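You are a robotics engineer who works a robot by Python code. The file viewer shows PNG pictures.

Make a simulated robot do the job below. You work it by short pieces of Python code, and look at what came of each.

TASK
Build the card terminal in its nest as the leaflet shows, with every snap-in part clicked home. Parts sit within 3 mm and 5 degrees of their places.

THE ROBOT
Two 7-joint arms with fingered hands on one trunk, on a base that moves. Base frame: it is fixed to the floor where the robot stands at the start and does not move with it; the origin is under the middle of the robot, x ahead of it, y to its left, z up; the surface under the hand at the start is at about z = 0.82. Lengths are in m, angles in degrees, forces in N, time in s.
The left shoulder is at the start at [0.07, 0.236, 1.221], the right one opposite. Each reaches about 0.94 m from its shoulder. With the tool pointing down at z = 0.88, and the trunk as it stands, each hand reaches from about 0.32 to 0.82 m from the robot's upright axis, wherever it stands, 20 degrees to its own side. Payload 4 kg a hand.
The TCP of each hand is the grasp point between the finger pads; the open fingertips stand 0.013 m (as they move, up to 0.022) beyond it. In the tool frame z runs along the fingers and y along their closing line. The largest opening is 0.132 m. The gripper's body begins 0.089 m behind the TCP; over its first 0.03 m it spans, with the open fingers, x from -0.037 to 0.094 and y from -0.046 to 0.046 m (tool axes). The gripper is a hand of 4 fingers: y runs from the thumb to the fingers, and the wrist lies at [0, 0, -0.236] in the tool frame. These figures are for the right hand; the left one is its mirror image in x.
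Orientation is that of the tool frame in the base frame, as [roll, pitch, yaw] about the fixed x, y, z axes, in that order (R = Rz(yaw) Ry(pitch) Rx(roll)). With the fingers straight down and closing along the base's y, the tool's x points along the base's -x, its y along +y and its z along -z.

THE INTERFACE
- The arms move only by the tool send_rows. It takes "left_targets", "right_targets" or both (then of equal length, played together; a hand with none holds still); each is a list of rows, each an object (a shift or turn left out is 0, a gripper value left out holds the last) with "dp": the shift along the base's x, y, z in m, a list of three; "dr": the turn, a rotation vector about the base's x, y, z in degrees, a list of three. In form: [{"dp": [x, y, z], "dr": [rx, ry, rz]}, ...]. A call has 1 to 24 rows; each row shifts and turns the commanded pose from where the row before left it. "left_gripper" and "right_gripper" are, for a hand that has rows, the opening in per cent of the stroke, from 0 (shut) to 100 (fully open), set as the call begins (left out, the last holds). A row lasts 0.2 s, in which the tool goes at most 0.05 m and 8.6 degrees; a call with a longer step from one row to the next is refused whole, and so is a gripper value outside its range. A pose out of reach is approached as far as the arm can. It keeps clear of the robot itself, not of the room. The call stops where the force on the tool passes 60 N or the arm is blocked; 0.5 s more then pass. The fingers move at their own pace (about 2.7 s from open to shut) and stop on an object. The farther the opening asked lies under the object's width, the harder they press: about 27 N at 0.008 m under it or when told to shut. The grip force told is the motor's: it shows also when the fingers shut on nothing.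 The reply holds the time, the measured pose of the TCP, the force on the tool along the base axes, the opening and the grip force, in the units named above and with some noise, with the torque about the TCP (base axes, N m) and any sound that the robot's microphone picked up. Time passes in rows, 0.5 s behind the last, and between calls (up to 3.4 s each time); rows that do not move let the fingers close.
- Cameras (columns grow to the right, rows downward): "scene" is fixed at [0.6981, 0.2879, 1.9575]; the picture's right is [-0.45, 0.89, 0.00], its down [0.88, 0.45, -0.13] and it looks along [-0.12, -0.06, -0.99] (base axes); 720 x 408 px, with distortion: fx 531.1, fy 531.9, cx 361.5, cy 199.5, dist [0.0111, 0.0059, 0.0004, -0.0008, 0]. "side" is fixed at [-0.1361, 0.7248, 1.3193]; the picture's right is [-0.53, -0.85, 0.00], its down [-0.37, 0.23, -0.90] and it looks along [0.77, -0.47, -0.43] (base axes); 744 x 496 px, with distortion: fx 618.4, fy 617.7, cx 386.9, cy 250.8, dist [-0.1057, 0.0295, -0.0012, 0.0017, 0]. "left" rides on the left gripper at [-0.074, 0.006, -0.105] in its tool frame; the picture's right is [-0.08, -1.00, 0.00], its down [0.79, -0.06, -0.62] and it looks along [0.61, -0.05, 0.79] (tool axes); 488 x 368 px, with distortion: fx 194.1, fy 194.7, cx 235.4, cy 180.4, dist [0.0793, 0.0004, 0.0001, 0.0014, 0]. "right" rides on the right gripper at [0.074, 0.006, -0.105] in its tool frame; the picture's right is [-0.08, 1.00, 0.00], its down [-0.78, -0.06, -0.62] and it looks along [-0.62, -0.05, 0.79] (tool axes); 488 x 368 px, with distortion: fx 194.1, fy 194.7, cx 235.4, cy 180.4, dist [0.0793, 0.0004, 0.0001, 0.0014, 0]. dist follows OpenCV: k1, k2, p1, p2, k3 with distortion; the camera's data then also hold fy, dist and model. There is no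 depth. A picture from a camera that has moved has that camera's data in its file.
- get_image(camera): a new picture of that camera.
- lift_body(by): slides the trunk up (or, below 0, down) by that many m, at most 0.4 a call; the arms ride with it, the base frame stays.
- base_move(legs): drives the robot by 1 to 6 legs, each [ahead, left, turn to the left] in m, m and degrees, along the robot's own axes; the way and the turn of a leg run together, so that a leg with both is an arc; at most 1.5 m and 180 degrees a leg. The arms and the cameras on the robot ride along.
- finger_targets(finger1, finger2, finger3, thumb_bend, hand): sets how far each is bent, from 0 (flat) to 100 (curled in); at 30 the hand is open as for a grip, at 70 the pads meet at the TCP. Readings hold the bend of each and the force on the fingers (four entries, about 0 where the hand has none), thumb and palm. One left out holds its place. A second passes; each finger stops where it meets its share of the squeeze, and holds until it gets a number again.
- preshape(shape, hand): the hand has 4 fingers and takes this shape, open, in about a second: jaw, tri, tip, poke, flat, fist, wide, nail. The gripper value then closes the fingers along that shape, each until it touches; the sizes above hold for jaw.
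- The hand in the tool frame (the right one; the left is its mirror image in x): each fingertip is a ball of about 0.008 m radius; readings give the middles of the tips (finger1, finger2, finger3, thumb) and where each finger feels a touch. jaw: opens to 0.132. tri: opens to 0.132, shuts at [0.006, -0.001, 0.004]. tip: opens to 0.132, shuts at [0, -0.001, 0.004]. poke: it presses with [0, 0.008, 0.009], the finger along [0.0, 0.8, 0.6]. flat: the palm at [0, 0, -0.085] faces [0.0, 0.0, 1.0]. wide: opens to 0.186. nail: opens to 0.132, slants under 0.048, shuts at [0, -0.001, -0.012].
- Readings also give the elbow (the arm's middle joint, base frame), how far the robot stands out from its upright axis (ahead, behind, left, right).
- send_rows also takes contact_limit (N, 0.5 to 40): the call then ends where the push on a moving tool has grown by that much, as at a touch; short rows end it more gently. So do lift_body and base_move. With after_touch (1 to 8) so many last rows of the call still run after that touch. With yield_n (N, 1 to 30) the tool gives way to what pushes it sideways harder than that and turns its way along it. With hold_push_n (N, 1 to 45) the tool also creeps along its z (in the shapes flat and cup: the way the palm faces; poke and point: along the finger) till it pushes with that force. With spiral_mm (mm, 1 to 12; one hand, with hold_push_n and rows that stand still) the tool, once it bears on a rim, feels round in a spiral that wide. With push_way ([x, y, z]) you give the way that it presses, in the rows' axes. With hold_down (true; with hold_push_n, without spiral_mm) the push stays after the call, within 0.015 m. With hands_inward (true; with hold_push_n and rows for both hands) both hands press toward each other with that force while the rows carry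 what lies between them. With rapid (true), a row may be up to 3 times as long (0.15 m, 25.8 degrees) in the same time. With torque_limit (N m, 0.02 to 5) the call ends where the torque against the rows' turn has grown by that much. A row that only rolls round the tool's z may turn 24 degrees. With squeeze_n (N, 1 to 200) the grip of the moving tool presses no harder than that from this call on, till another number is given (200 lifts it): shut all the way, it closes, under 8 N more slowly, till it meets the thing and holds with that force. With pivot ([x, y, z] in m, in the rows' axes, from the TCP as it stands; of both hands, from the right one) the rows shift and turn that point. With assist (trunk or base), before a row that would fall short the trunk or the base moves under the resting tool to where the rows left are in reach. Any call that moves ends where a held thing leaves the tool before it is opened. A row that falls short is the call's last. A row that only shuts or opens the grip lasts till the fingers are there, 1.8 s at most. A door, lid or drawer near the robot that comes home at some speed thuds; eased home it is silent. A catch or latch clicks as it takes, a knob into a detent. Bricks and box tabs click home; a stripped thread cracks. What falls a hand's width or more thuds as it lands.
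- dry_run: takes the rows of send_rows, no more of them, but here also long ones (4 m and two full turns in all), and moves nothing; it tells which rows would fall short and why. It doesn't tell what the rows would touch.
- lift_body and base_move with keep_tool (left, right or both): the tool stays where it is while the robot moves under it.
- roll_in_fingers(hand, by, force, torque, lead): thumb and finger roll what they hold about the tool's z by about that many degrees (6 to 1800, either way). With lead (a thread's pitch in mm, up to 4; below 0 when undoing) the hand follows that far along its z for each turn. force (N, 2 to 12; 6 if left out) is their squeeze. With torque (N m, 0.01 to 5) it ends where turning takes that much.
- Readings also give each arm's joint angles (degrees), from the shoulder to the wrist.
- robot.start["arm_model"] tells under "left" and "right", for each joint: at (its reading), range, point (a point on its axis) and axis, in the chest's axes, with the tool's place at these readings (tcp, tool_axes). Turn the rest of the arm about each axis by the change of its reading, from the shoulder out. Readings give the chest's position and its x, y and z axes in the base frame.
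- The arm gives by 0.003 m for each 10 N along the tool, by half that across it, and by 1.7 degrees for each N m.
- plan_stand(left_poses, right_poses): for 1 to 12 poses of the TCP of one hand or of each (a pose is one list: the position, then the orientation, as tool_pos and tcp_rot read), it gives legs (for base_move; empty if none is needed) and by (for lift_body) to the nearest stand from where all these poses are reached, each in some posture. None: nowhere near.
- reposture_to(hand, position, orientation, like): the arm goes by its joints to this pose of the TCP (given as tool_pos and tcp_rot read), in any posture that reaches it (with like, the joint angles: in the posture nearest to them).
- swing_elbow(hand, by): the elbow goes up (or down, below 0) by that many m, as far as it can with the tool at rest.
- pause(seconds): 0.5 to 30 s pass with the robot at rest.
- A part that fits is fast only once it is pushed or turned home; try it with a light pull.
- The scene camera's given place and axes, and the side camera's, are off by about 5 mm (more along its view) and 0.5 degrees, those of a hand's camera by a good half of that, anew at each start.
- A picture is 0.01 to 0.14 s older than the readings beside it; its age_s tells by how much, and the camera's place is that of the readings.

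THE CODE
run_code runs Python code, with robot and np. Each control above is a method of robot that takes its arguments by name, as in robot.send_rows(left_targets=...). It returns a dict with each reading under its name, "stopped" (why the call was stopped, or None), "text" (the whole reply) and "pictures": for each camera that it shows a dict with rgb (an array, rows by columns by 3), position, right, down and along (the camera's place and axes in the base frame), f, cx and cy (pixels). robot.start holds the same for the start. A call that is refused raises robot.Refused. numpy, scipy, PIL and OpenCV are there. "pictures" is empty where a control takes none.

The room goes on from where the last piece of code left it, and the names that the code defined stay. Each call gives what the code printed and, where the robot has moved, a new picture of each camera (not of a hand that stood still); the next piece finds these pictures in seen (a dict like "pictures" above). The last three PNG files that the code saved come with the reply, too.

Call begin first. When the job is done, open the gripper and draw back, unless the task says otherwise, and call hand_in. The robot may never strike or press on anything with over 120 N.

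Request:
begin()

```text
The code runs in /workdir/runs/start0.
time: 0.0
left_tool_pos: [0.3668, 0.5285, 1.0989]
left_tcp_rot: [-179.9, -0.1, -180.0]
left_wrist_force: [-0.4, 0.5, -0.2]
left_wrist_torque: [0.0, -0.03, 0.02]
left_grip_width: 0.132
left_gripper_force: 0.1
left_shape: jaw
left_bend: [30.0, 30.0, 30.0, 30.0]
left_finger forces: [0.1, 0.1, 0.0, 0.0, 0.0, 0.1]
left_fingertips: [[-0.0229, 0.0733, 0.0046], [0.0003, 0.0742, 0.0048], [0.0238, 0.074, 0.0058], [-0.0004, -0.0756, 0.004]]
left_joint angles: [5.1, 142.4, -19.5, 113.1, -55.2, 42.8, -154.9]
left_elbow: [0.0749, 0.4557, 1.4897]
right_tool_pos: [0.4794, 0.0741, 1.1569]
right_tcp_rot: [-179.9, -0.1, -180.0]
right_wrist_force: [0.2, 0.1, 0.5]
right_wrist_torque: [-0.01, -0.01, -0.01]
right_grip_width: 0.132
right_gripper_force: 0.0
right_shape: jaw
right_bend: [30.0, 30.0, 30.0, 30.0]
right_finger forces: [0.1, 0.1, 0.0, 0.1, 0.0, 0.0]
right_fingertips: [[0.0226, 0.0731, 0.0054], [0.0006, 0.0742, 0.0049], [-0.023, 0.0741, 0.0053], [-0.0003, -0.075, 0.0046]]
right_joint angles: [132.8, -3.4, -103.6, 78.9, -83.7, 44.8, 79.6]
right_elbow: [0.3272, -0.1847, 1.45]
trunk travel left (down, up): [-0.7, 0.24]
robot x, y, heading: [0.0016, -0.0004, 0.1]
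stands out: [0.529, 0.288, 0.612, 0.294]
chest position: [0.0036, 0.0026, 1.2209]
chest axes: [[1.0, 0.0, -0.0027], [0.0, 1.0, -0.002], [0.0027, 0.002, 1.0]]
at 0 s; pictures: scene, right, left, side
```

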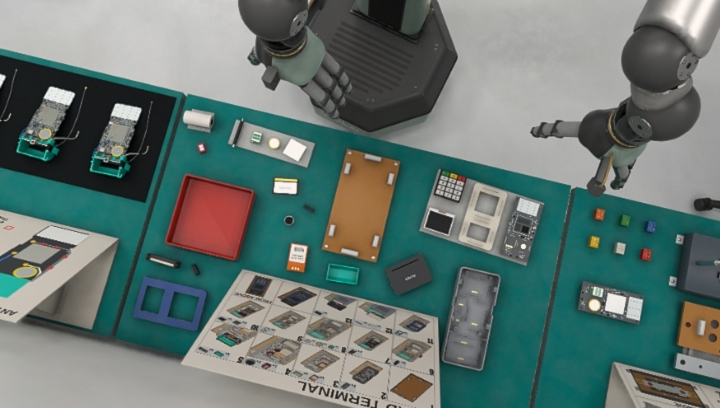

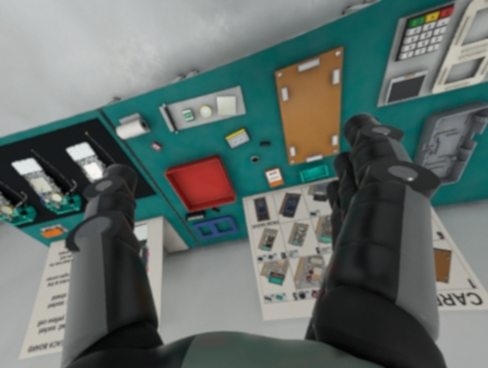

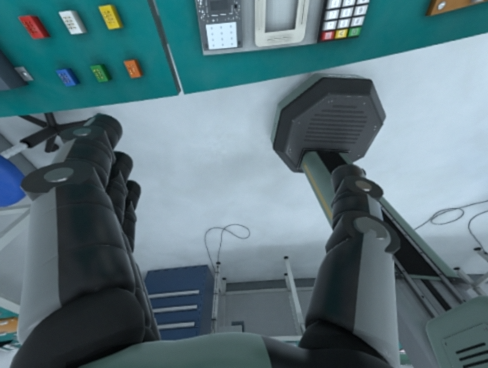

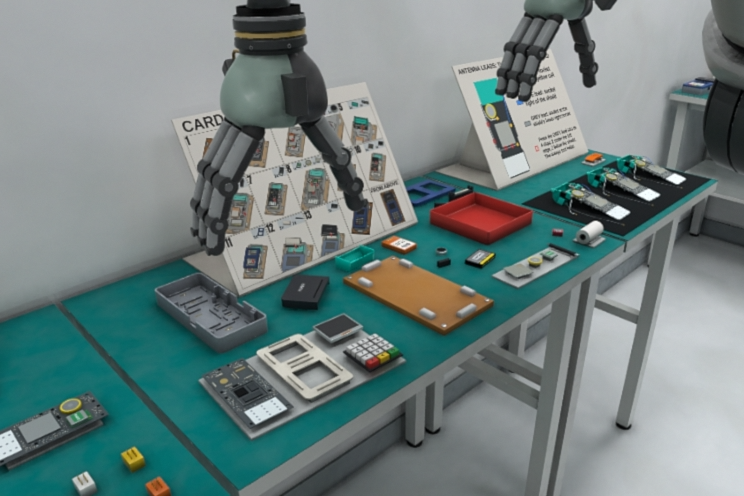

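```python
import numpy as np, cv2, os, json
from PIL import Image
print(os.getcwd())
S=robot.start
print([k for k in S.keys()])
for k,p in S['pictures'].items():
    print(k,{a:(b if a!='rgb' else b.shape) for a,b in p.items()})
def crop(p,box,scale,name,rot=0):
    im=Image.fromarray(p['rgb'] if isinstance(p,dict) else p).crop(box)
    im=im.resize((int(im.width*scale),int(im.height*scale)),Image.LANCZOS)
    if rot: im=im.rotate(rot,expand=True)
    im.save(name)
P0=S['pictures']
crop(P0['scene'],(120,90,580,408),3.4,'a.png',180)
crop(P0['side'],(150,70,450,310),5,'b.png')
print(S['arm_model'])
```

```text
/workdir/runs/start0
['stopped', 'text', 'time', 'left_tool_pos', 'left_tcp_rot', 'left_wrist_force', 'left_wrist_torque', 'left_grip_width', 'left_gripper_force', 'left_shape', 'left_bend', 'left_finger forces', 'left_fingertips', 'left_joint angles', 'left_elbow', 'right_tool_pos', 'right_tcp_rot', 'right_wrist_force', 'right_wrist_torque', 'right_grip_width', 'right_gripper_force', 'right_shape', 'right_bend', 'right_finger forces', 'right_fingertips', 'right_joint angles', 'right_elbow', 'trunk travel left (down, up)', 'robot x, y, heading', 'stands out', 'chest position', 'chest axes', 'pictures', 'arm_model']
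scene {'position': array([0.6981, 0.2879, 1.9575]), 'right': array([-0.4522,  0.8919,  0.    ]), 'down': array([ 0.8843,  0.4483, -0.1303]), 'along': array([-0.1162, -0.0589, -0.9915]), 'f': 531.1, 'cx': 361.5, 'cy': 199.5, 'fy': 531.9, 'dist': array([ 0.0111,  0.0059,  0.0004, -0.0008,  0.    ]), 'model': 'radial', 'age_s': 0.043, 'rgb': (408, 720, 3)}
right {'position': array([0.4057, 0.081 , 1.2615]), 'right': array([ 0.0777,  0.997 , -0.0034]), 'down': array([ 0.7851, -0.0591,  0.6165]), 'along': array([ 0.6145, -0.0505, -0.7873]), 'f': 194.1, 'cx': 235.4, 'cy': 180.4, 'fy': 194.7, 'dist': array([0.0793, 0.0004, 0.0001, 0.0014, 0.    ]), 'model': 'radial', 'age_s': 0.03, 'rgb': (368, 488, 3)}
left {'position': array([0.4414, 0.535 , 1.2049]), 'right': array([ 0.0783, -0.997 ,  0.0025]), 'down': array([-0.7846, -0.0601,  0.6171]), 'along': array([-0.6151, -0.0503, -0.7869]), 'f': 194.1, 'cx': 235.4, 'cy': 180.4, 'fy': 194.7, 'dist': array([0.0793, 0.0004, 0.0001, 0.0014, 0.    ]), 'model': 'radial', 'age_s': 0.043, 'rgb': (368, 488, 3)}
side {'position': array([-0.1361,  0.7248,  1.3193]), 'right': array([-0.5272, -0.8498,  0.    ]), 'down': array([-0.369 ,  0.2289, -0.9008]), 'along': array([ 0.7655, -0.4749, -0.4343]), 'f': 618.4, 'cx': 386.9, 'cy': 250.8, 'fy': 617.7, 'dist': array([-0.1057,  0.0295, -0.0012,  0.0017,  0.    ]), 'model': 'radial', 'age_s': 0.05, 'rgb': (496, 744, 3)}
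{'left': {'at': [5.14, 142.42, -19.47, 113.09, -55.17, 42.76, -154.92], 'range': [[-66.0, 170.0], [-23.0, 147.0], [-147.0, 147.0], [2.0, 144.0], [-84.0, 84.0], [-115.0, 115.0], [-172.0, 172.0]], 'point': [[0.0667, 0.1598, 0.0008], [0.0667, 0.233, 0.0009], [0.0591, 0.2964, 0.0833], [0.0714, 0.4526, 0.2719], [0.3359, 0.4747, 0.1769], [0.3587, 0.5232, 0.1195], [0.3589, 0.5233, 0.0645]], 'axis': [[0.0, -1.0, -0.002], [0.9957, -0.0002, 0.0922], [0.0731, -0.6082, -0.7904], [-0.2788, 0.7485, -0.6017], [-0.3082, -0.6632, -0.6821], [-0.9058, 0.4236, -0.0025], [-0.0041, -0.0028, 1.0]], 'slides': [False, False, False, False, False, False, False], 'tcp': [0.3597, 0.5238, -0.1169], 'tool_axes': [[-1.0, -0.0003, -0.0041], [-0.0003, 1.0, 0.0028], [0.0041, 0.0028, -1.0]]}, 'right': {'at': [132.75, -3.4, -103.61, 78.94, -83.66, 44.8, 79.61], 'range': [[-66.0, 170.0], [-23.0, 147.0], [-147.0, 147.0], [2.0, 144.0], [-84.0, 84.0], [-115.0, 115.0], [-172.0, 172.0]], 'point': [[0.0667, -0.1647, 0.0001], [0.0667, -0.238, 0.0], [0.1429, -0.2319, 0.0708], [0.3244, -0.1874, 0.2295], [0.418, 0.0785, 0.2306], [0.4726, 0.0687, 0.1751], [0.4729, 0.0688, 0.1201]], 'axis': [[0.0, -1.0, -0.002], [0.6808, 0.0015, -0.7325], [0.7312, 0.0579, 0.6797], [-0.6719, 0.2335, 0.7029], [0.695, -0.1294, 0.7073], [0.1803, 0.9836, 0.0028], [0.0042, 0.0021, -1.0]], 'slides': [False, False, False, False, False, False, False], 'tcp': [0.4736, 0.0692, -0.0612], 'tool_axes': [[-1.0, 0.0, -0.0042], [0.0, 1.0, 0.0021], [0.0042, 0.0021, -1.0]]}}
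at 0 s; pictures: a.png, b.png
```

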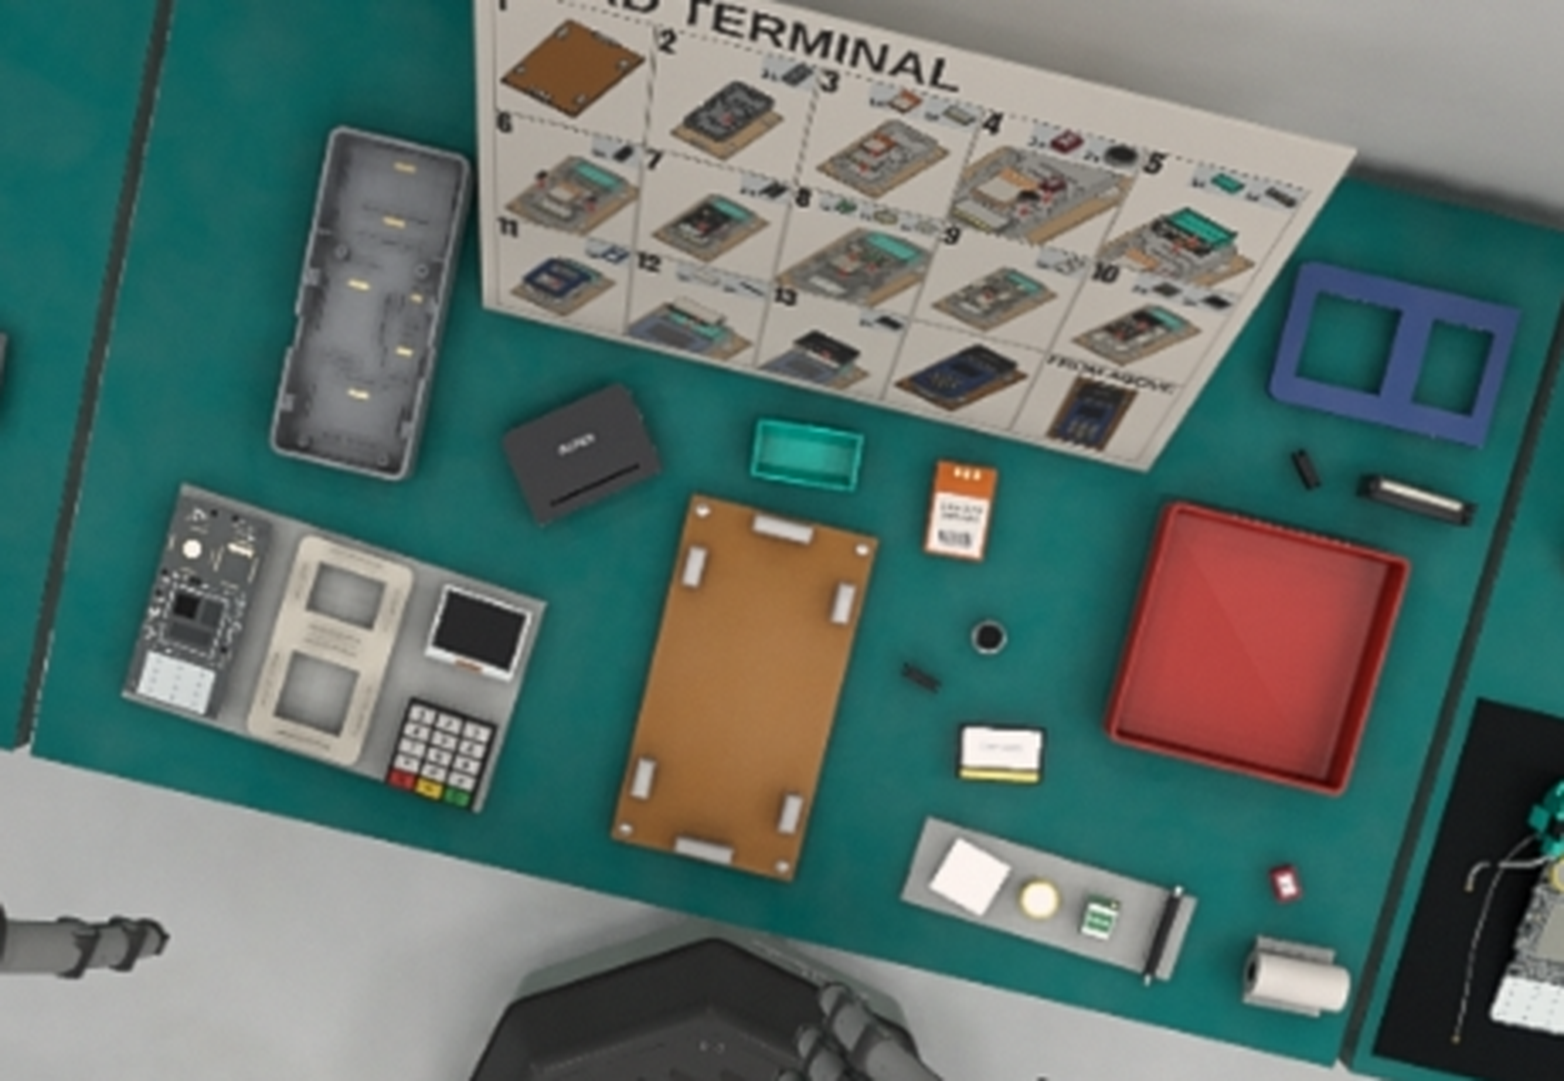

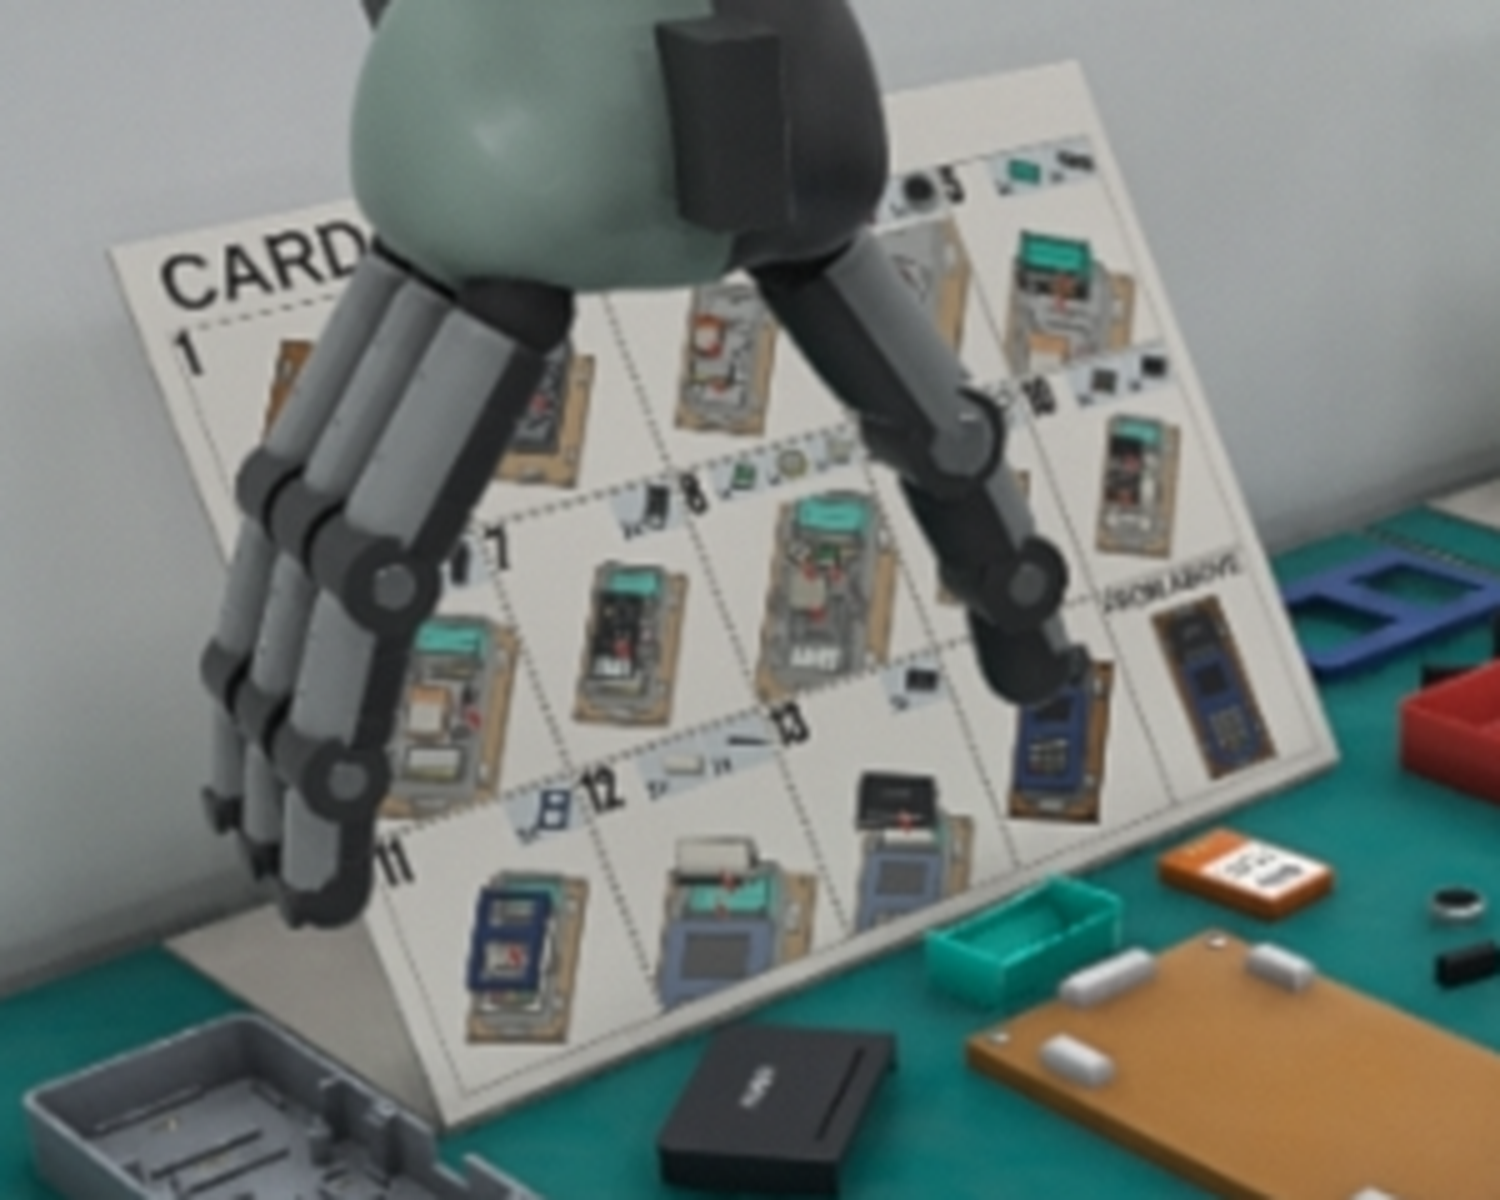

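```python
import time
lib = r'''
import numpy as np, cv2, time, pickle
from PIL import Image, ImageDraw
from scipy.spatial.transform import Rotation as Rot
def camK(p): return np.array([[p['f'],0,p['cx']],[0,p.get('fy',p['f']),p['cy']],[0,0,1.]])
def camR(p):
    R=np.array([p['right'],p['down'],p['along']],float)
    u,s,vt=np.linalg.svd(R); return u@vt
def proj(p,X):
    X=np.asarray(X,float); sh=X.shape[:-1]
    c=(X.reshape(-1,3)-np.array(p['position']))@camR(p).T
    z=np.where(c[:,2]>1e-4,c[:,2],np.nan)
    x=c[:,0]/z; y=c[:,1]/z
    k1,k2,p1,p2,k3=p['dist']; r2=x*x+y*y
    f=1+k1*r2+k2*r2*r2+k3*r2**3
    xd=x*f+2*p1*x*y+p2*(r2+2*x*x); yd=y*f+p1*(r2+2*y*y)+2*p2*x*y
    return np.stack([p['f']*xd+p['cx'],p['fy']*yd+p['cy']],-1).reshape(sh+(2,))
def ray(p,uv):
    uv=np.asarray(uv,float).reshape(-1,1,2)
    n=cv2.undistortPointsIter(uv,camK(p),np.array(p['dist'],float),None,None,(3,50,1e-9)).reshape(-1,2)
    d=np.c_[n,np.ones(len(n))]@camR(p)
    return d/np.linalg.norm(d,axis=1,keepdims=True)
def back(p,uv,z):
    d=ray(p,uv); o=np.array(p['position']); t=(z-o[2])/d[:,2]
    r=o+d*t[:,None]
    return r[0] if np.ndim(uv)==1 else r
def tri(obs):
    A=np.zeros((3,3)); b=np.zeros(3)
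    for p,uv in obs:
        d=ray(p,uv)[0]; M=np.eye(3)-np.outer(d,d); A+=M; b+=M@np.array(p['position'])
    X=np.linalg.solve(A,b)
    return X,[np.round(proj(p,X)-np.array(uv),1).tolist() for p,uv in obs]
def warp_plane(p,O,U,V,w,h,interp=cv2.INTER_CUBIC):
    # O point of pixel(0,0); U,V steps per pixel
    j,i=np.meshgrid(np.arange(w),np.arange(h))
    X=np.array(O)+j[...,None]*np.array(U)+i[...,None]*np.array(V)
    uv=np.nan_to_num(proj(p,X),nan=-100).astype(np.float32)
    return cv2.remap(p['rgb'],uv[...,0],uv[...,1],interp)
def crop(p,box,scale,name=None,rot=0):
    im=Image.fromarray(p['rgb'] if isinstance(p,dict) else p).crop(box)
    im=im.resize((int(im.width*scale),int(im.height*scale)),Image.LANCZOS)
    if rot: im=im.rotate(rot,expand=True)
    if name: im.save(name)
    return np.array(im)
def save(a,name): Image.fromarray(np.ascontiguousarray(a)).save(name)
def Rm(rpy): return Rot.from_euler('xyz',rpy,degrees=True).as_matrix()
def rpy(R): return Rot.from_matrix(R).as_euler('xyz',degrees=True)
def Rz(a): return Rot.from_euler('z',a,degrees=True).as_matrix()
def Rx(a): return Rot.from_euler('x',a,degrees=True).as_matrix()
def Ry(a): return Rot.from_euler('y',a,degrees=True).as_matrix()
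'''
open('lib0.py','w').write(lib); exec(lib)
sc=P0['scene']; sd=P0['side']
# nest corners in scene & side
def s2(u,v): return (580-u/3.4-0.5,408-v/3.4-0.5)
for nm,a,b in [('nest FL',s2(693,494),(344,279)),('nest FR',s2(878,538),(395,256)),('nest NL',s2(612,836),(444,329)),('nest NR',s2(793,880),(493,299))]:
    print(nm,tri([(sc,a),(sd,b)]), back(sc,a,0.83))
for nm,a in [('edge',s2(35,755)),('edge',s2(1335,1060)),('leaf BL',s2(485,305)),('leaf BR',s2(1147,468))]:
    print(nm,back(sc,a,0.82))
print(tri([(sc,s2(1355,148)),(sd,(150+1078/5,70+60/5))]))
print(tri([(sc,s2(1147,468)),(sd,(150+1337/5,70+757/5))]))
print(tri([(sc,s2(485,305)),(sd,(150+447/5,70+1125/5))]))
im=warp_plane(sc,[0.95,0.65,0.825],[0,-0.0007,0],[-0.0007,0,0],1500,1100)
save(im,'a.png')
```

```text
nest FL (array([0.6712248 , 0.30786325, 0.83044626]), [[0.0, 0.0], [0.1, -0.0]]) [0.67116066 0.30776813 0.83      ]
nest FR (array([0.6982034 , 0.19186832, 0.83166237]), [[-0.4, -0.6], [-0.8, 0.1]]) [0.69892381 0.19295233 0.83      ]
nest NL (array([0.456882  , 0.25839275, 0.8331141 ]), [[0.4, 0.7], [1.2, -0.1]]) [0.45524524 0.25688478 0.83      ]
nest NR (array([0.48385057, 0.14333934, 0.83427871]), [[0.4, 0.8], [1.2, -0.2]]) [0.48189323 0.14126537 0.83      ]
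edge [0.33395186 0.60765397 0.82      ]
edge [ 0.5331678  -0.22874014  0.82      ]
leaf BL [0.71611127 0.47429589 0.82      ]
leaf BR [0.81319016 0.06253923 0.82      ]
(array([0.95765398, 0.09887387, 1.08921899]), [[-0.6, -0.9], [-0.9, 0.0]])
(array([0.81213963, 0.0641279 , 0.82910791]), [[-0.1, -0.1], [-0.1, 0.0]])
(array([0.7162791 , 0.47383151, 0.82735737]), [[0.3, 0.3], [0.5, 0.0]])
at 0 s; pictures: a.png
```

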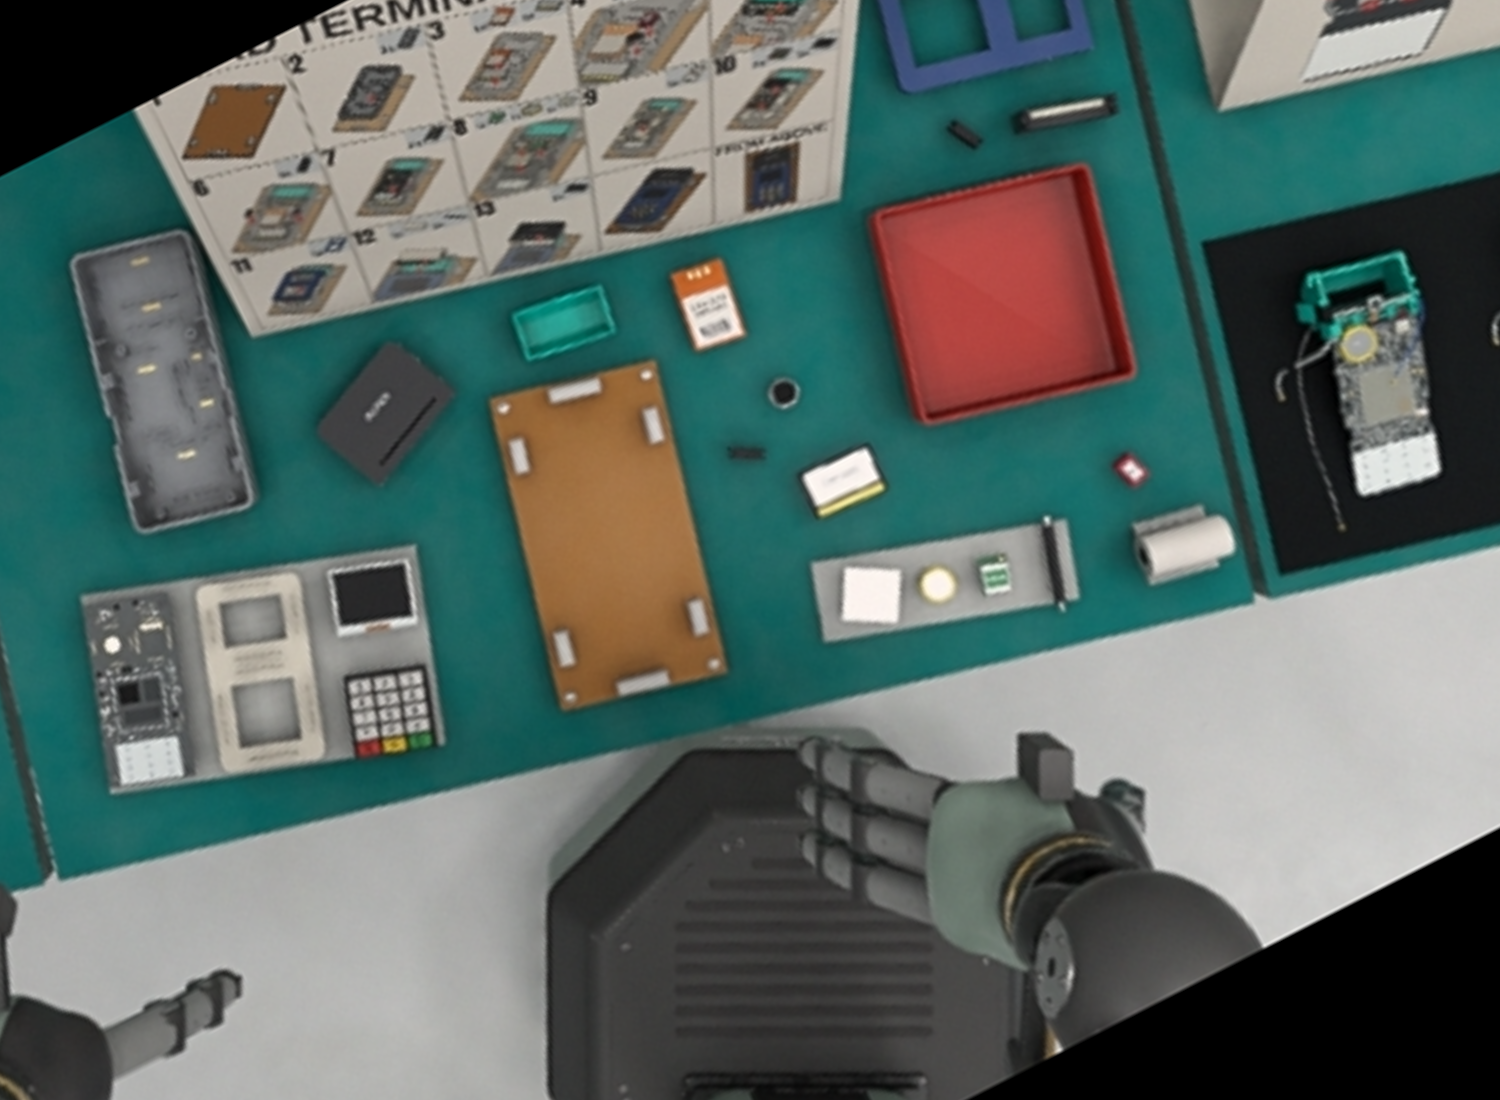

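```python
lib1 = r'''
TH=13.3
RB=Rz(TH)   # bench axes in base frame: u ahead, v left
def B(u,v,z): return RB@np.array([u,v,z],float)
def toB(p): return np.asarray(p,float)@RB
ST={'r':None}
LOG=[]
def upd(r):
    ST['r']=r; return r
def pos(h): return np.array(ST['r'][h+'_tool_pos'],float)
def ori(h): return Rm(ST['r'][h+'_tcp_rot'])
def bpos(h): return toB(pos(h))
def bori(h): return RB.T@ori(h)
def F(h): return toB(ST['r'][h+'_wrist_force'])
def extra(r):
    keys=('time','left_','right_','trunk travel','robot x','stands out','chest')
    return [l for l in r['text'].split('\n') if not l.startswith(keys)]
def st(h,r=None,full=False):
    r=r or ST['r']
    print(h[0].upper(),'t',r['time'],'uvz',np.round(toB(r[h+'_tool_pos']),4),'rpy',np.round(rpy(RB.T@Rm(r[h+'_tcp_rot'])),1),'F',np.round(toB(r[h+'_wrist_force']),1),'w',r[h+'_grip_width'],'g',r[h+'_gripper_force'],'ff',r[h+'_finger forces'],'| stop:',r['stopped'],extra(r))
    if full: print('   joints',r[h+'_joint angles'],'elbow',np.round(toB(r[h+'_elbow']),3),'tips',r[h+'_fingertips'],'bend',r[h+'_bend'],'T',r[h+'_wrist_torque'])
def rows_for(dp,drv,step=0.03,astep=7.0,nmin=1):
    n=int(max(nmin,np.ceil(np.linalg.norm(dp)/step-1e-9),np.ceil(np.linalg.norm(drv)/astep-1e-9)))
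    return [{'dp':(np.array(dp)/n).tolist(),'dr':(np.array(drv)/n).tolist()} for _ in range(n)]
def send(h,rows,grip=None,**kw):
    r=None
    for i in range(0,len(rows),24):
        a={h+'_targets':rows[i:i+24]}
        if grip is not None and i==0: a[h+'_gripper']=float(grip)
        r=upd(robot.send_rows(**a,**kw))
        ex=extra(r)
        LOG.append((r['time'],h,r['stopped'],ex))
        if r['stopped']: break
    return r
def delta(h,p,R):
    dp=np.zeros(3) if p is None else RB@np.array(p,float)-pos(h)
    dr=np.zeros(3) if R is None else Rot.from_matrix(RB@R@ori(h).T).as_rotvec(degrees=True)
    return dp,dr
def go(h,p=None,R=None,step=0.03,astep=7.0,grip=None,tail=0,**kw):
    """p,R in bench axes"""
    dp,dr=delta(h,p,R)
    return send(h,rows_for(dp,dr,step,astep)+[{'dp':[0,0,0]}]*tail,grip,**kw)
def rel(h,d=(0,0,0),dr=(0,0,0),step=0.03,astep=7.0,grip=None,tail=0,**kw):
    return send(h,rows_for(RB@np.array(d,float),RB@np.array(dr,float),step,astep)+[{'dp':[0,0,0]}]*tail,grip,**kw)
def dry(h,p,R):
    dp,dr=delta(h,p,R)
    rows=rows_for(dp,dr,0.05,8.5)
    if len(rows)>24: rows=[{'dp':(dp/24).tolist(),'dr':(dr/24).tolist()}]*24
    r=robot.dry_run(**{h+'_targets':rows})
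    return r['text'] if isinstance(r,dict) else r
def tobench(p):
    q=dict(p)
    for k in ('position','right','down','along'): q[k]=toB(p[k])
    return q
def img(cam,n=1):
    ps=[]
    for i in range(n):
        r=robot.get_image(camera=cam)
        ps.append(r['pictures'][cam] if 'pictures' in r else r)
    q=tobench(ps[0])
    if n>1:
        q['rgb']=np.clip(np.mean([p['rgb'].astype(np.float32) for p in ps],0)+0.5,0,255).astype(np.uint8)
        for k in ('position','right','down','along'): q[k]=toB(np.mean([p[k] for p in ps],0))
    return q
def down(yaw,tilt=0):
    """tool down; yaw: heading of the tool's x in bench axes"""
    return Rz(yaw)@Rx(180)
def topview(p,uc,vc,z,hu,hv,res):
    w=int(2*hv/res); h=int(2*hu/res)
    return warp_plane(p,[uc+hu,vc+hv,z],[0,-res,0],[-res,0,0],w,h)
def grid(im,uc,vc,hu,hv,res,step=0.01,col=(255,255,0),lines=False):
    im=np.ascontiguousarray(im).copy(); H,W=im.shape[:2]
    for k in range(int(np.ceil((uc-hu)/step)),int(np.floor((uc+hu)/step))+1):
        y=int(round((uc+hu-k*step)/res))
        cv2.line(im,(0,y),(12,y),col,1); cv2.putText(im,'%d'%round(k*step*1000),(14,y+4),0,0.42,col,1,cv2.LINE_AA)
        for j in range(int(np.ceil((vc-hv)/step)),int(np.floor((vc+hv)/step))+1):
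            x=int(round((vc+hv-j*step)/res))
            cv2.line(im,(x-2,y),(x+2,y),col,1); cv2.line(im,(x,y-2),(x,y+2),col,1)
    for j in range(int(np.ceil((vc-hv)/step)),int(np.floor((vc+hv)/step))+1):
        x=int(round((vc+hv-j*step)/res))
        cv2.line(im,(x,0),(x,12),col,1); cv2.putText(im,'%d'%round(j*step*1000),(x-12,26),0,0.42,col,1,cv2.LINE_AA)
    return im
def tv(p,uc,vc,z,hu,hv,res,step=0.01,gain=1.0,gamma=1.0):
    im=topview(p,uc,vc,z,hu,hv,res)
    if gain!=1 or gamma!=1: im=np.clip(255*(im/255.)**gamma*gain,0,255).astype(np.uint8)
    return grid(im,uc,vc,hu,hv,res,step) if step else im
'''
open('lib1.py','w').write(lib1); exec(lib1)
np.set_printoptions(suppress=True,precision=4,linewidth=200)
upd(S)
r=upd(robot.base_move(legs=[[0,0,13.2],[0.09,0.05,0]]))
print(r['text'])
g=robot.get_image(camera='left'); print(g.keys(), g.get('text'))
```

```text
time: 2.6
left_tool_pos: [0.3125, 0.6662, 1.1001]
left_tcp_rot: [-179.9, -0.2, -166.9]
left_wrist_force: [-0.1, 0.5, 0.1]
left_wrist_torque: [0.04, 0.02, -0.01]
left_grip_width: 0.132
left_gripper_force: 0.0
left_shape: jaw
left_bend: [30.0, 30.0, 30.0, 30.0]
left_finger forces: [0.0, 0.0, 0.1, 0.0, 0.0, 0.0]
left_fingertips: [[-0.0229, 0.0733, 0.0046], [0.0003, 0.0742, 0.0048], [0.0238, 0.074, 0.0058], [-0.0004, -0.0756, 0.004]]
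left_joint angles: [5.3, 142.5, -19.5, 113.2, -55.2, 42.9, -155.0]
left_elbow: [0.0463, 0.5271, 1.4905]
right_tool_pos: [0.5268, 0.2492, 1.1565]
right_tcp_rot: [-179.9, -0.1, -166.9]
right_wrist_force: [-1.0, -0.1, -0.9]
right_wrist_torque: [0.02, 0.03, 0.02]
right_grip_width: 0.132
right_gripper_force: 0.1
right_shape: jaw
right_bend: [30.0, 30.0, 30.0, 30.0]
right_finger forces: [0.0, 0.0, 0.0, 0.0, 0.0, 0.1]
right_fingertips: [[0.0226, 0.0731, 0.0054], [0.0006, 0.0742, 0.0049], [-0.023, 0.0741, 0.0053], [-0.0003, -0.075, 0.0046]]
right_joint angles: [132.8, -3.3, -103.6, 79.0, -83.8, 44.9, 79.6]
right_elbow: [0.4397, -0.0343, 1.45]
trunk travel left (down, up): [-0.7, 0.24]
robot x, y, heading: [0.0713, 0.068, 13.2]
stands out: [0.53, 0.288, 0.611, 0.294]
chest position: [0.0793, 0.0714, 1.2195]
chest axes: [[0.9738, 0.2273, -0.0032], [-0.2273, 0.9738, -0.0022], [0.0026, 0.0029, 1.0]]
dict_keys(['stopped', 'text', 'taken', 'pictures']) taken
at 3 s; pictures: scene, right, left, side
```

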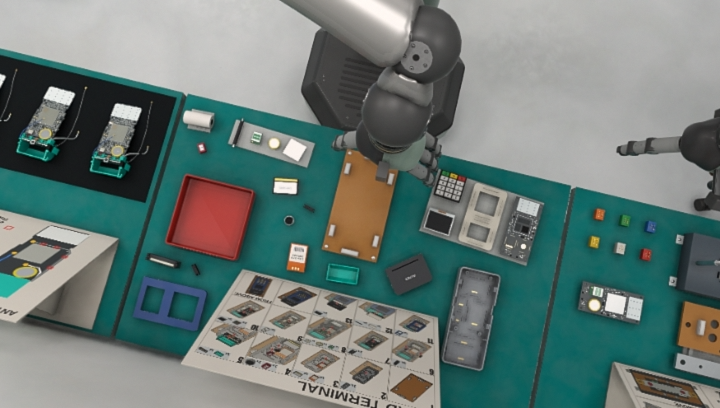

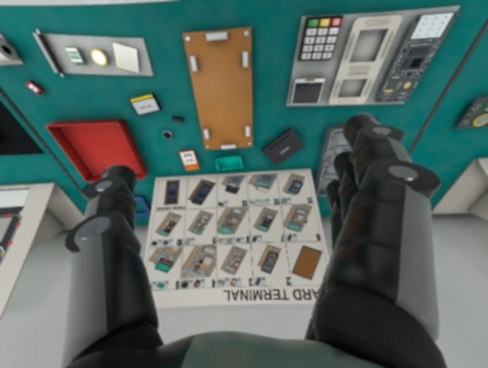

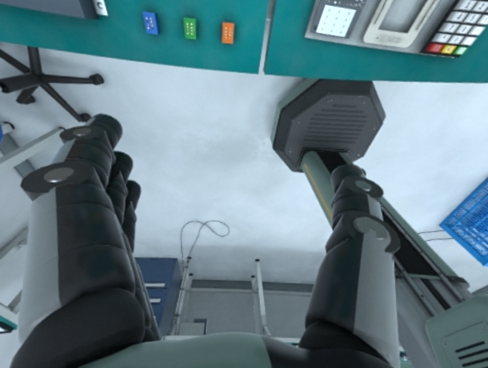

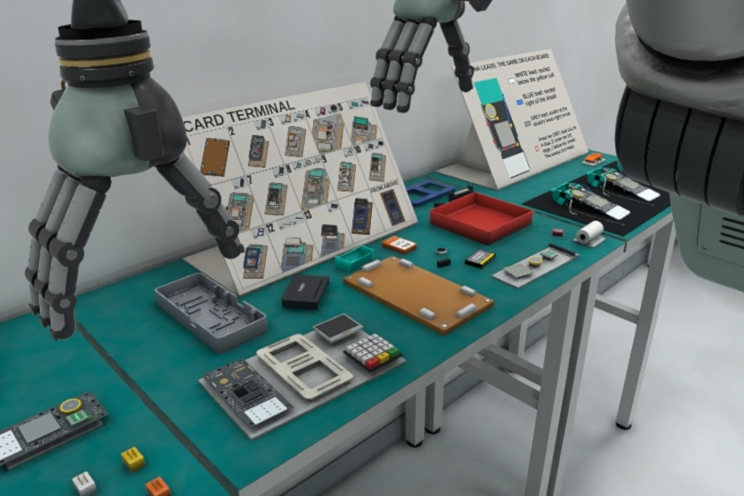

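```python
st('left',full=True); st('right',full=True)
print(dry('right',[0.48,-0.30,1.10],down(180)))
r=go('right',[0.48,-0.30,1.10],down(180),step=0.045); st('right',full=True)
print(dry('left',[0.55,0.35,1.10],down(-90)))
print(dry('left',[0.55,0.35,1.10],down(90)))
```

```text
L t 2.6 uvz [0.4574 0.5764 1.1001] rpy [-179.9   -0.2  179.8] F [0.  0.5 0.1] w 0.132 g 0.0 ff [0.0, 0.0, 0.1, 0.0, 0.0, 0.0] | stop: None []
   joints [5.3, 142.5, -19.5, 113.2, -55.2, 42.9, -155.0] elbow [0.166 0.502 1.49 ] tips [[-0.0229, 0.0733, 0.0046], [0.0003, 0.0742, 0.0048], [0.0238, 0.074, 0.0058], [-0.0004, -0.0756, 0.004]] bend [30.0, 30.0, 30.0, 30.0] T [0.04, 0.02, -0.01]
R t 2.6 uvz [0.57   0.1213 1.1565] rpy [-179.9   -0.1  179.8] F [-1.   0.1 -0.9] w 0.132 g 0.1 ff [0.0, 0.0, 0.0, 0.0, 0.0, 0.1] | stop: None []
   joints [132.8, -3.3, -103.6, 79.0, -83.8, 44.9, 79.6] elbow [ 0.42  -0.135  1.45 ] tips [[0.0226, 0.0731, 0.0054], [0.0006, 0.0742, 0.0049], [-0.023, 0.0741, 0.0053], [-0.0003, -0.075, 0.0046]] bend [30.0, 30.0, 30.0, 30.0] T [0.02, 0.03, 0.02]
every row is in reach
right fingertips at the last pose, as now bent (base frame): [[0.495, -0.116, 1.095], [0.518, -0.111, 1.095], [0.54, -0.106, 1.095], [0.552, -0.256, 1.097]]
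R t 5.7 uvz [ 0.4785 -0.3029  1.0991] rpy [180.    0.2 179.9] F [ 0.2 -0.6 -0.2] w 0.132 g 0.0 ff [0.0, 0.0, 0.1, 0.1, 0.0, 0.1] | stop: None ["right joints allow a turn about the tool's z of: [120.0, -220.0]"]
   joints [164.4, 57.8, -143.7, 126.0, -83.9, 34.8, 52.5] elbow [ 0.235 -0.474  1.409] tips [[0.0226, 0.0731, 0.0054], [0.0006, 0.0742, 0.0049], [-0.023, 0.0741, 0.0053], [-0.0003, -0.075, 0.0046]] bend [30.0, 30.0, 30.0, 30.0] T [0.0, 0.01, 0.01]
every row is in reach
left fingertips at the last pose, as now bent (base frame): [[0.377, 0.471, 1.097], [0.382, 0.448, 1.097], [0.388, 0.426, 1.097], [0.528, 0.483, 1.098]]
left hand would fall short: row 5, 6, 7, 8, 9, 10, 11 (row 5: joint 2, 7 at its end (1 is at the shoulder); short by 0.011 m and 5.0 degrees; another posture of the arm reaches the last pose; with assist the robot looks for a place from which the rows are in reach)
left fingertips at the last pose, as now bent (base frame): [[0.532, 0.46, 1.097], [0.526, 0.483, 1.097], [0.521, 0.505, 1.097], [0.38, 0.448, 1.098]]
at 6 s; pictures: scene, right, side
```

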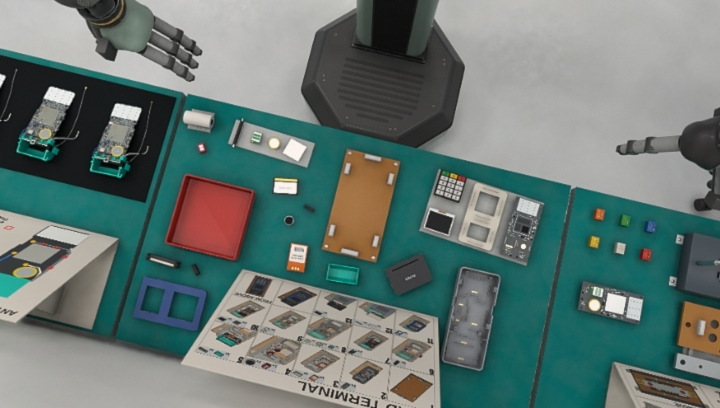

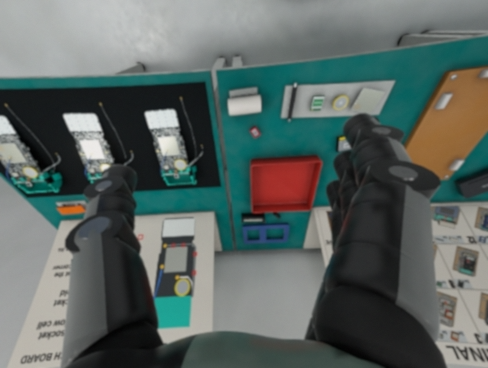

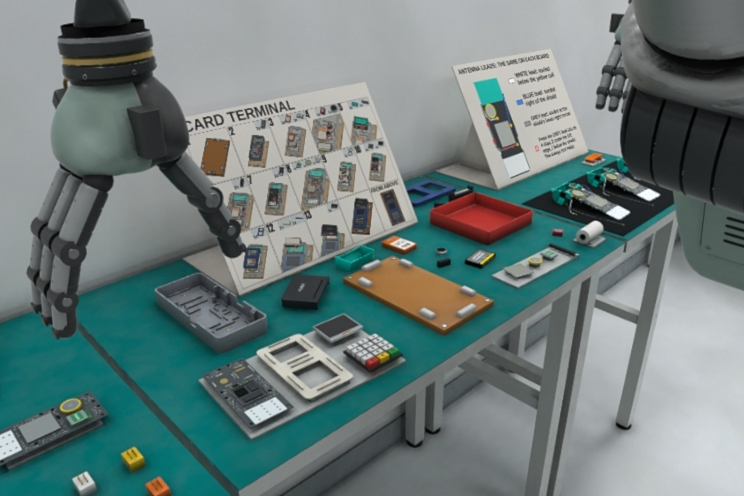

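```python
t0=time.time()
SC0=img('scene',6); SD0=img('side',6); print(time.time()-t0)
pickle.dump((SC0,SD0),open('ref0.pkl','wb'))
save(tv(SC0,0.70,0.05,0.825,0.26,0.42,0.0005,step=0.05),'a.png')
r=go('left',[0.55,0.35,1.10],down(-90),step=0.045); st('left',full=True)
print(dry('left',[0.62,0.25,1.05],Ry(-30)@down(0)))
r=upd(robot.finger_targets(finger1=0,finger2=0,finger3=0,thumb_bend=0,hand='left')); st('left',full=True)
```

```text
21.253475189208984
L t 8.8 uvz [0.5498 0.3475 1.1008] rpy [179.9   0.2 -89.9] F [-0.3 -0.   0.4] w 0.132 g 0.1 ff [0.0, 0.0, 0.0, 0.1, 0.0, 0.0] | stop: None ["left joints allow a turn about the tool's z of: [140.0, -200.0]"]
   joints [-22.7, 139.6, 33.5, 116.2, -67.0, 39.2, -30.6] elbow [0.293 0.497 1.465] tips [[-0.0229, 0.0733, 0.0046], [0.0003, 0.0742, 0.0048], [0.0238, 0.074, 0.0058], [-0.0004, -0.0756, 0.004]] bend [30.0, 30.0, 30.0, 30.0] T [0.0, 0.01, 0.01]
every row is in reach
left fingertips at the last pose, as now bent (base frame): [[0.546, 0.311, 1.036], [0.565, 0.315, 1.047], [0.584, 0.32, 1.059], [0.53, 0.461, 1.048]]
L t 10.4 uvz [0.5501 0.3483 1.1019] rpy [179.8  -0.1 -89.9] F [0.  0.9 0.4] w 0.1837 g 0.0 ff [0.1, 0.0, 0.0, 0.0, 0.1, 0.1] | stop: None []
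   joints [-22.7, 139.5, 33.3, 116.0, -67.0, 39.4, -30.9] elbow [0.291 0.495 1.465] tips [[-0.0231, 0.104, -0.013], [0.0007, 0.1037, -0.013], [0.0229, 0.1037, -0.0131], [0.0001, -0.0941, -0.0085]] bend [0.0, 0.0, 0.0, 0.0] T [0.02, 0.03, 0.02]
at 10 s; pictures: scene, left, side, a.png
```

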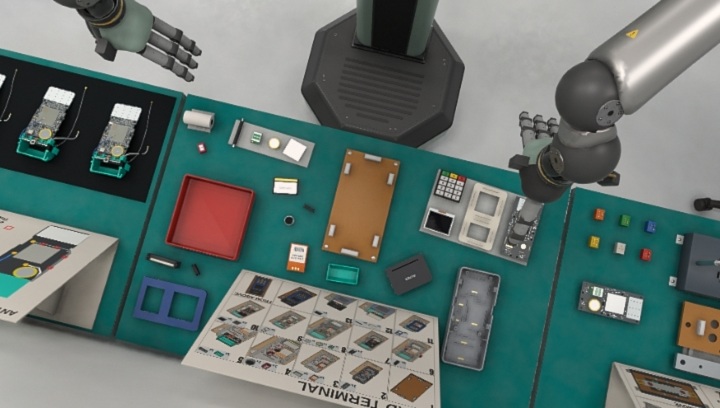

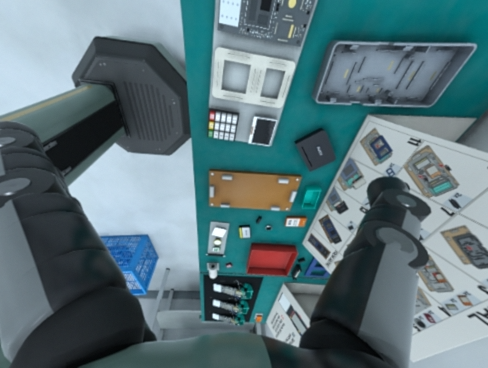

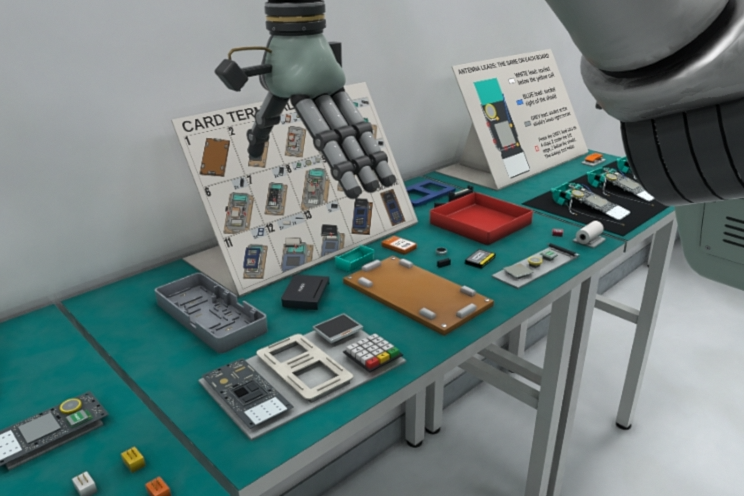

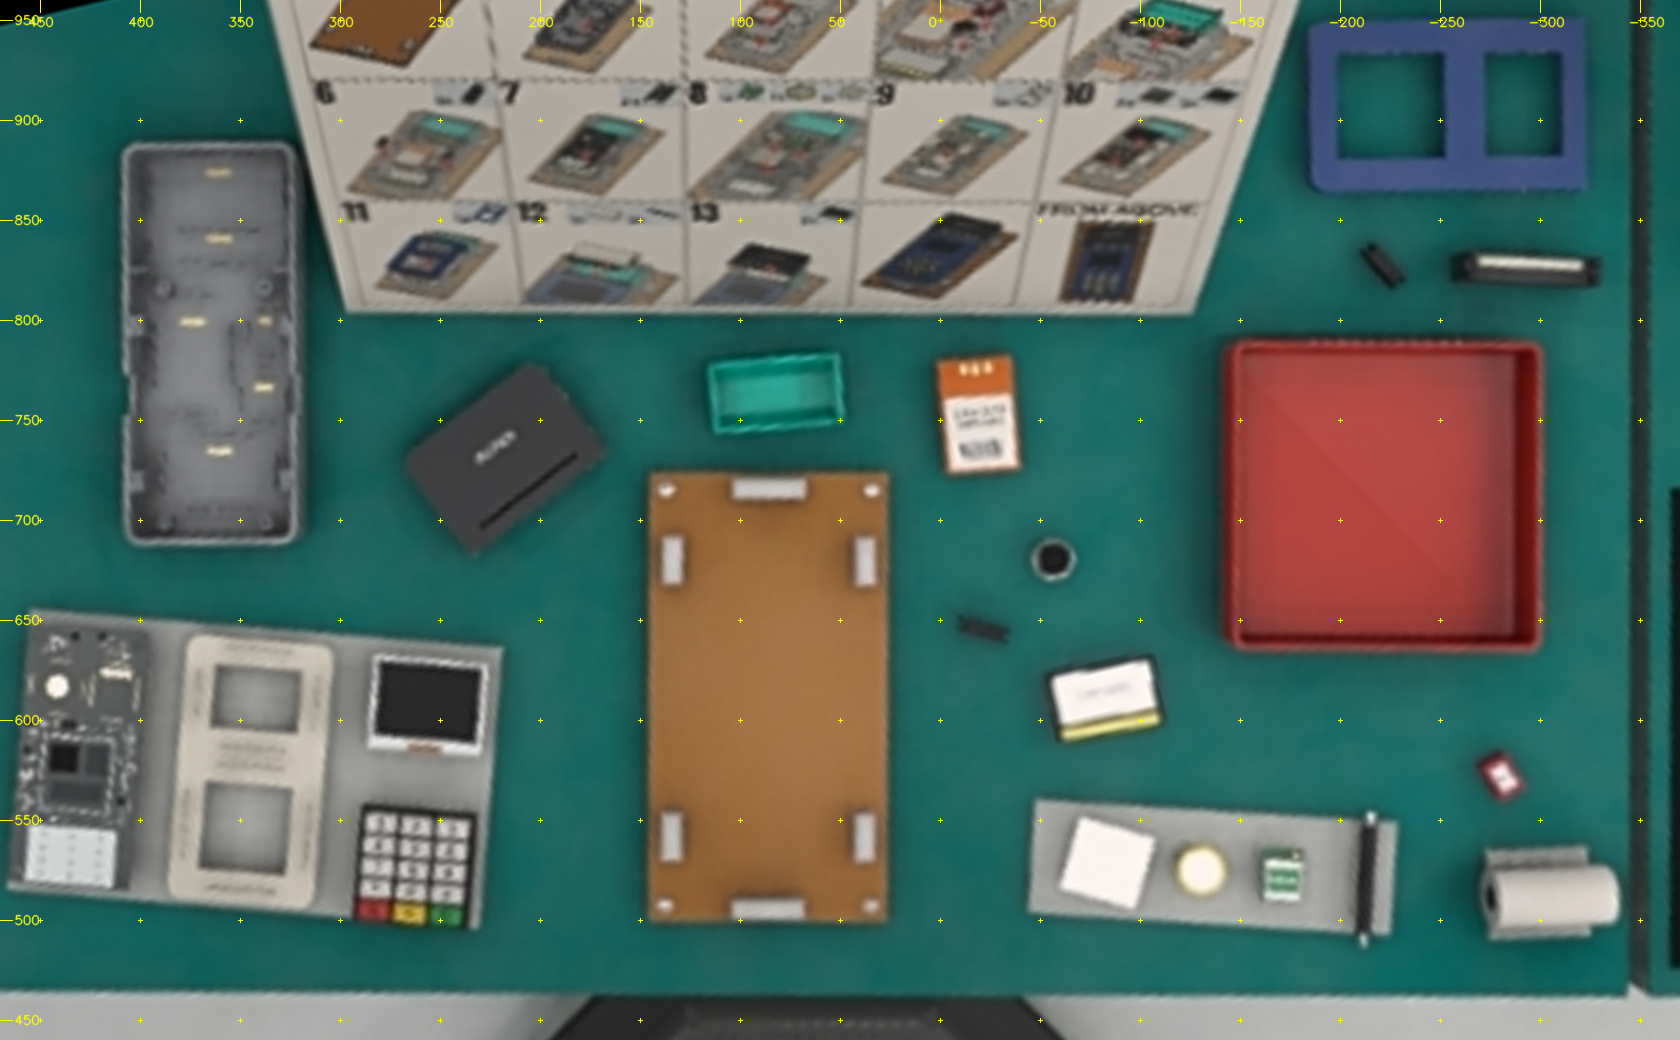

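```python
LO=np.array([0.805,0,0.826]); LE=np.array([0.495,0,0.869]); LN=np.array([0.869,0,-0.495])
def leafpose(v,s,gap,tilt=-58):
    return LO+LE*s+np.array([0,v,0])-LN*gap, Ry(tilt)@down(0)
r=go('left',[0.62,0.25,1.07],Ry(-30)@down(0),step=0.045); st('left',full=True)
p,R=leafpose(0.16,0.24,0.05)
print(dry('left',p,R))
r=go('left',p,R,step=0.03); st('left',full=True)
L1=img('left',2)
def leafview(p,v0,v1,s0,s1,res=0.0002,off=0):
    return warp_plane(p,LO+LE*s1+np.array([0,v0,0])+LN*off,[0,-res,0],-LE*res,int((v0-v1)/res),int((s1-s0)/res),cv2.INTER_LANCZOS4)
save(leafview(L1,0.30,0.02,0.08,0.31),'a.png')
```

```text
L t 13.6 uvz [0.6209 0.2486 1.0695] rpy [179.7 -29.6   0.3] F [-0.2  0.  -0.1] w 0.1837 g 0.0 ff [0.0, 0.0, 0.0, 0.1, 0.1, 0.1] | stop: None ["left joints allow a turn about the tool's z of: [250.0, -90.0]"]
   joints [-37.5, 139.0, 51.9, 130.2, -61.9, -0.8, 83.6] elbow [0.346 0.492 1.433] tips [[-0.0231, 0.104, -0.013], [0.0007, 0.1037, -0.013], [0.0229, 0.1037, -0.0131], [0.0001, -0.0941, -0.0085]] bend [0.0, 0.0, 0.0, 0.0] T [0.0, -0.01, -0.03]
left hand would fall short: row 5, 6 (row 5: joint 1, 2 at its end (1 is at the shoulder); short by 0.047 m and 5.0 degrees; another posture of the arm reaches the last pose; with assist the robot looks for a place from which the rows are in reach)
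left fingertips at the last pose, as now bent (base frame): [[0.82, 0.253, 1.046], [0.832, 0.256, 1.066], [0.844, 0.258, 1.085], [0.79, 0.449, 1.064]]
L t 15.5 uvz [0.7913 0.1922 1.0634] rpy [-179.8  -48.7   -0.3] F [ 0.4 -0.2  0.3] w 0.1837 g 0.2 ff [0.1, 0.1, 0.0, 0.1, 0.0, 0.0] | stop: None ['left hand out of reach, approached as far as the arm can: row 7 (row 7: joint 1, 2 at its end (1 is at the shoulder); short by 0.01 m and 1.0 degrees)', "left joints allow a turn about the tool's z of: [240.0, -100.0]"]
   joints [-65.6, 146.6, 69.7, 105.3, -61.4, -28.3, 68.3] elbow [0.444 0.449 1.334] tips [[-0.0231, 0.104, -0.013], [0.0007, 0.1037, -0.013], [0.0229, 0.1037, -0.0131], [0.0001, -0.0941, -0.0085]] bend [0.0, 0.0, 0.0, 0.0] T [0.04, 0.0, -0.03]
at 15 s; pictures: scene, left, side, a.png
```

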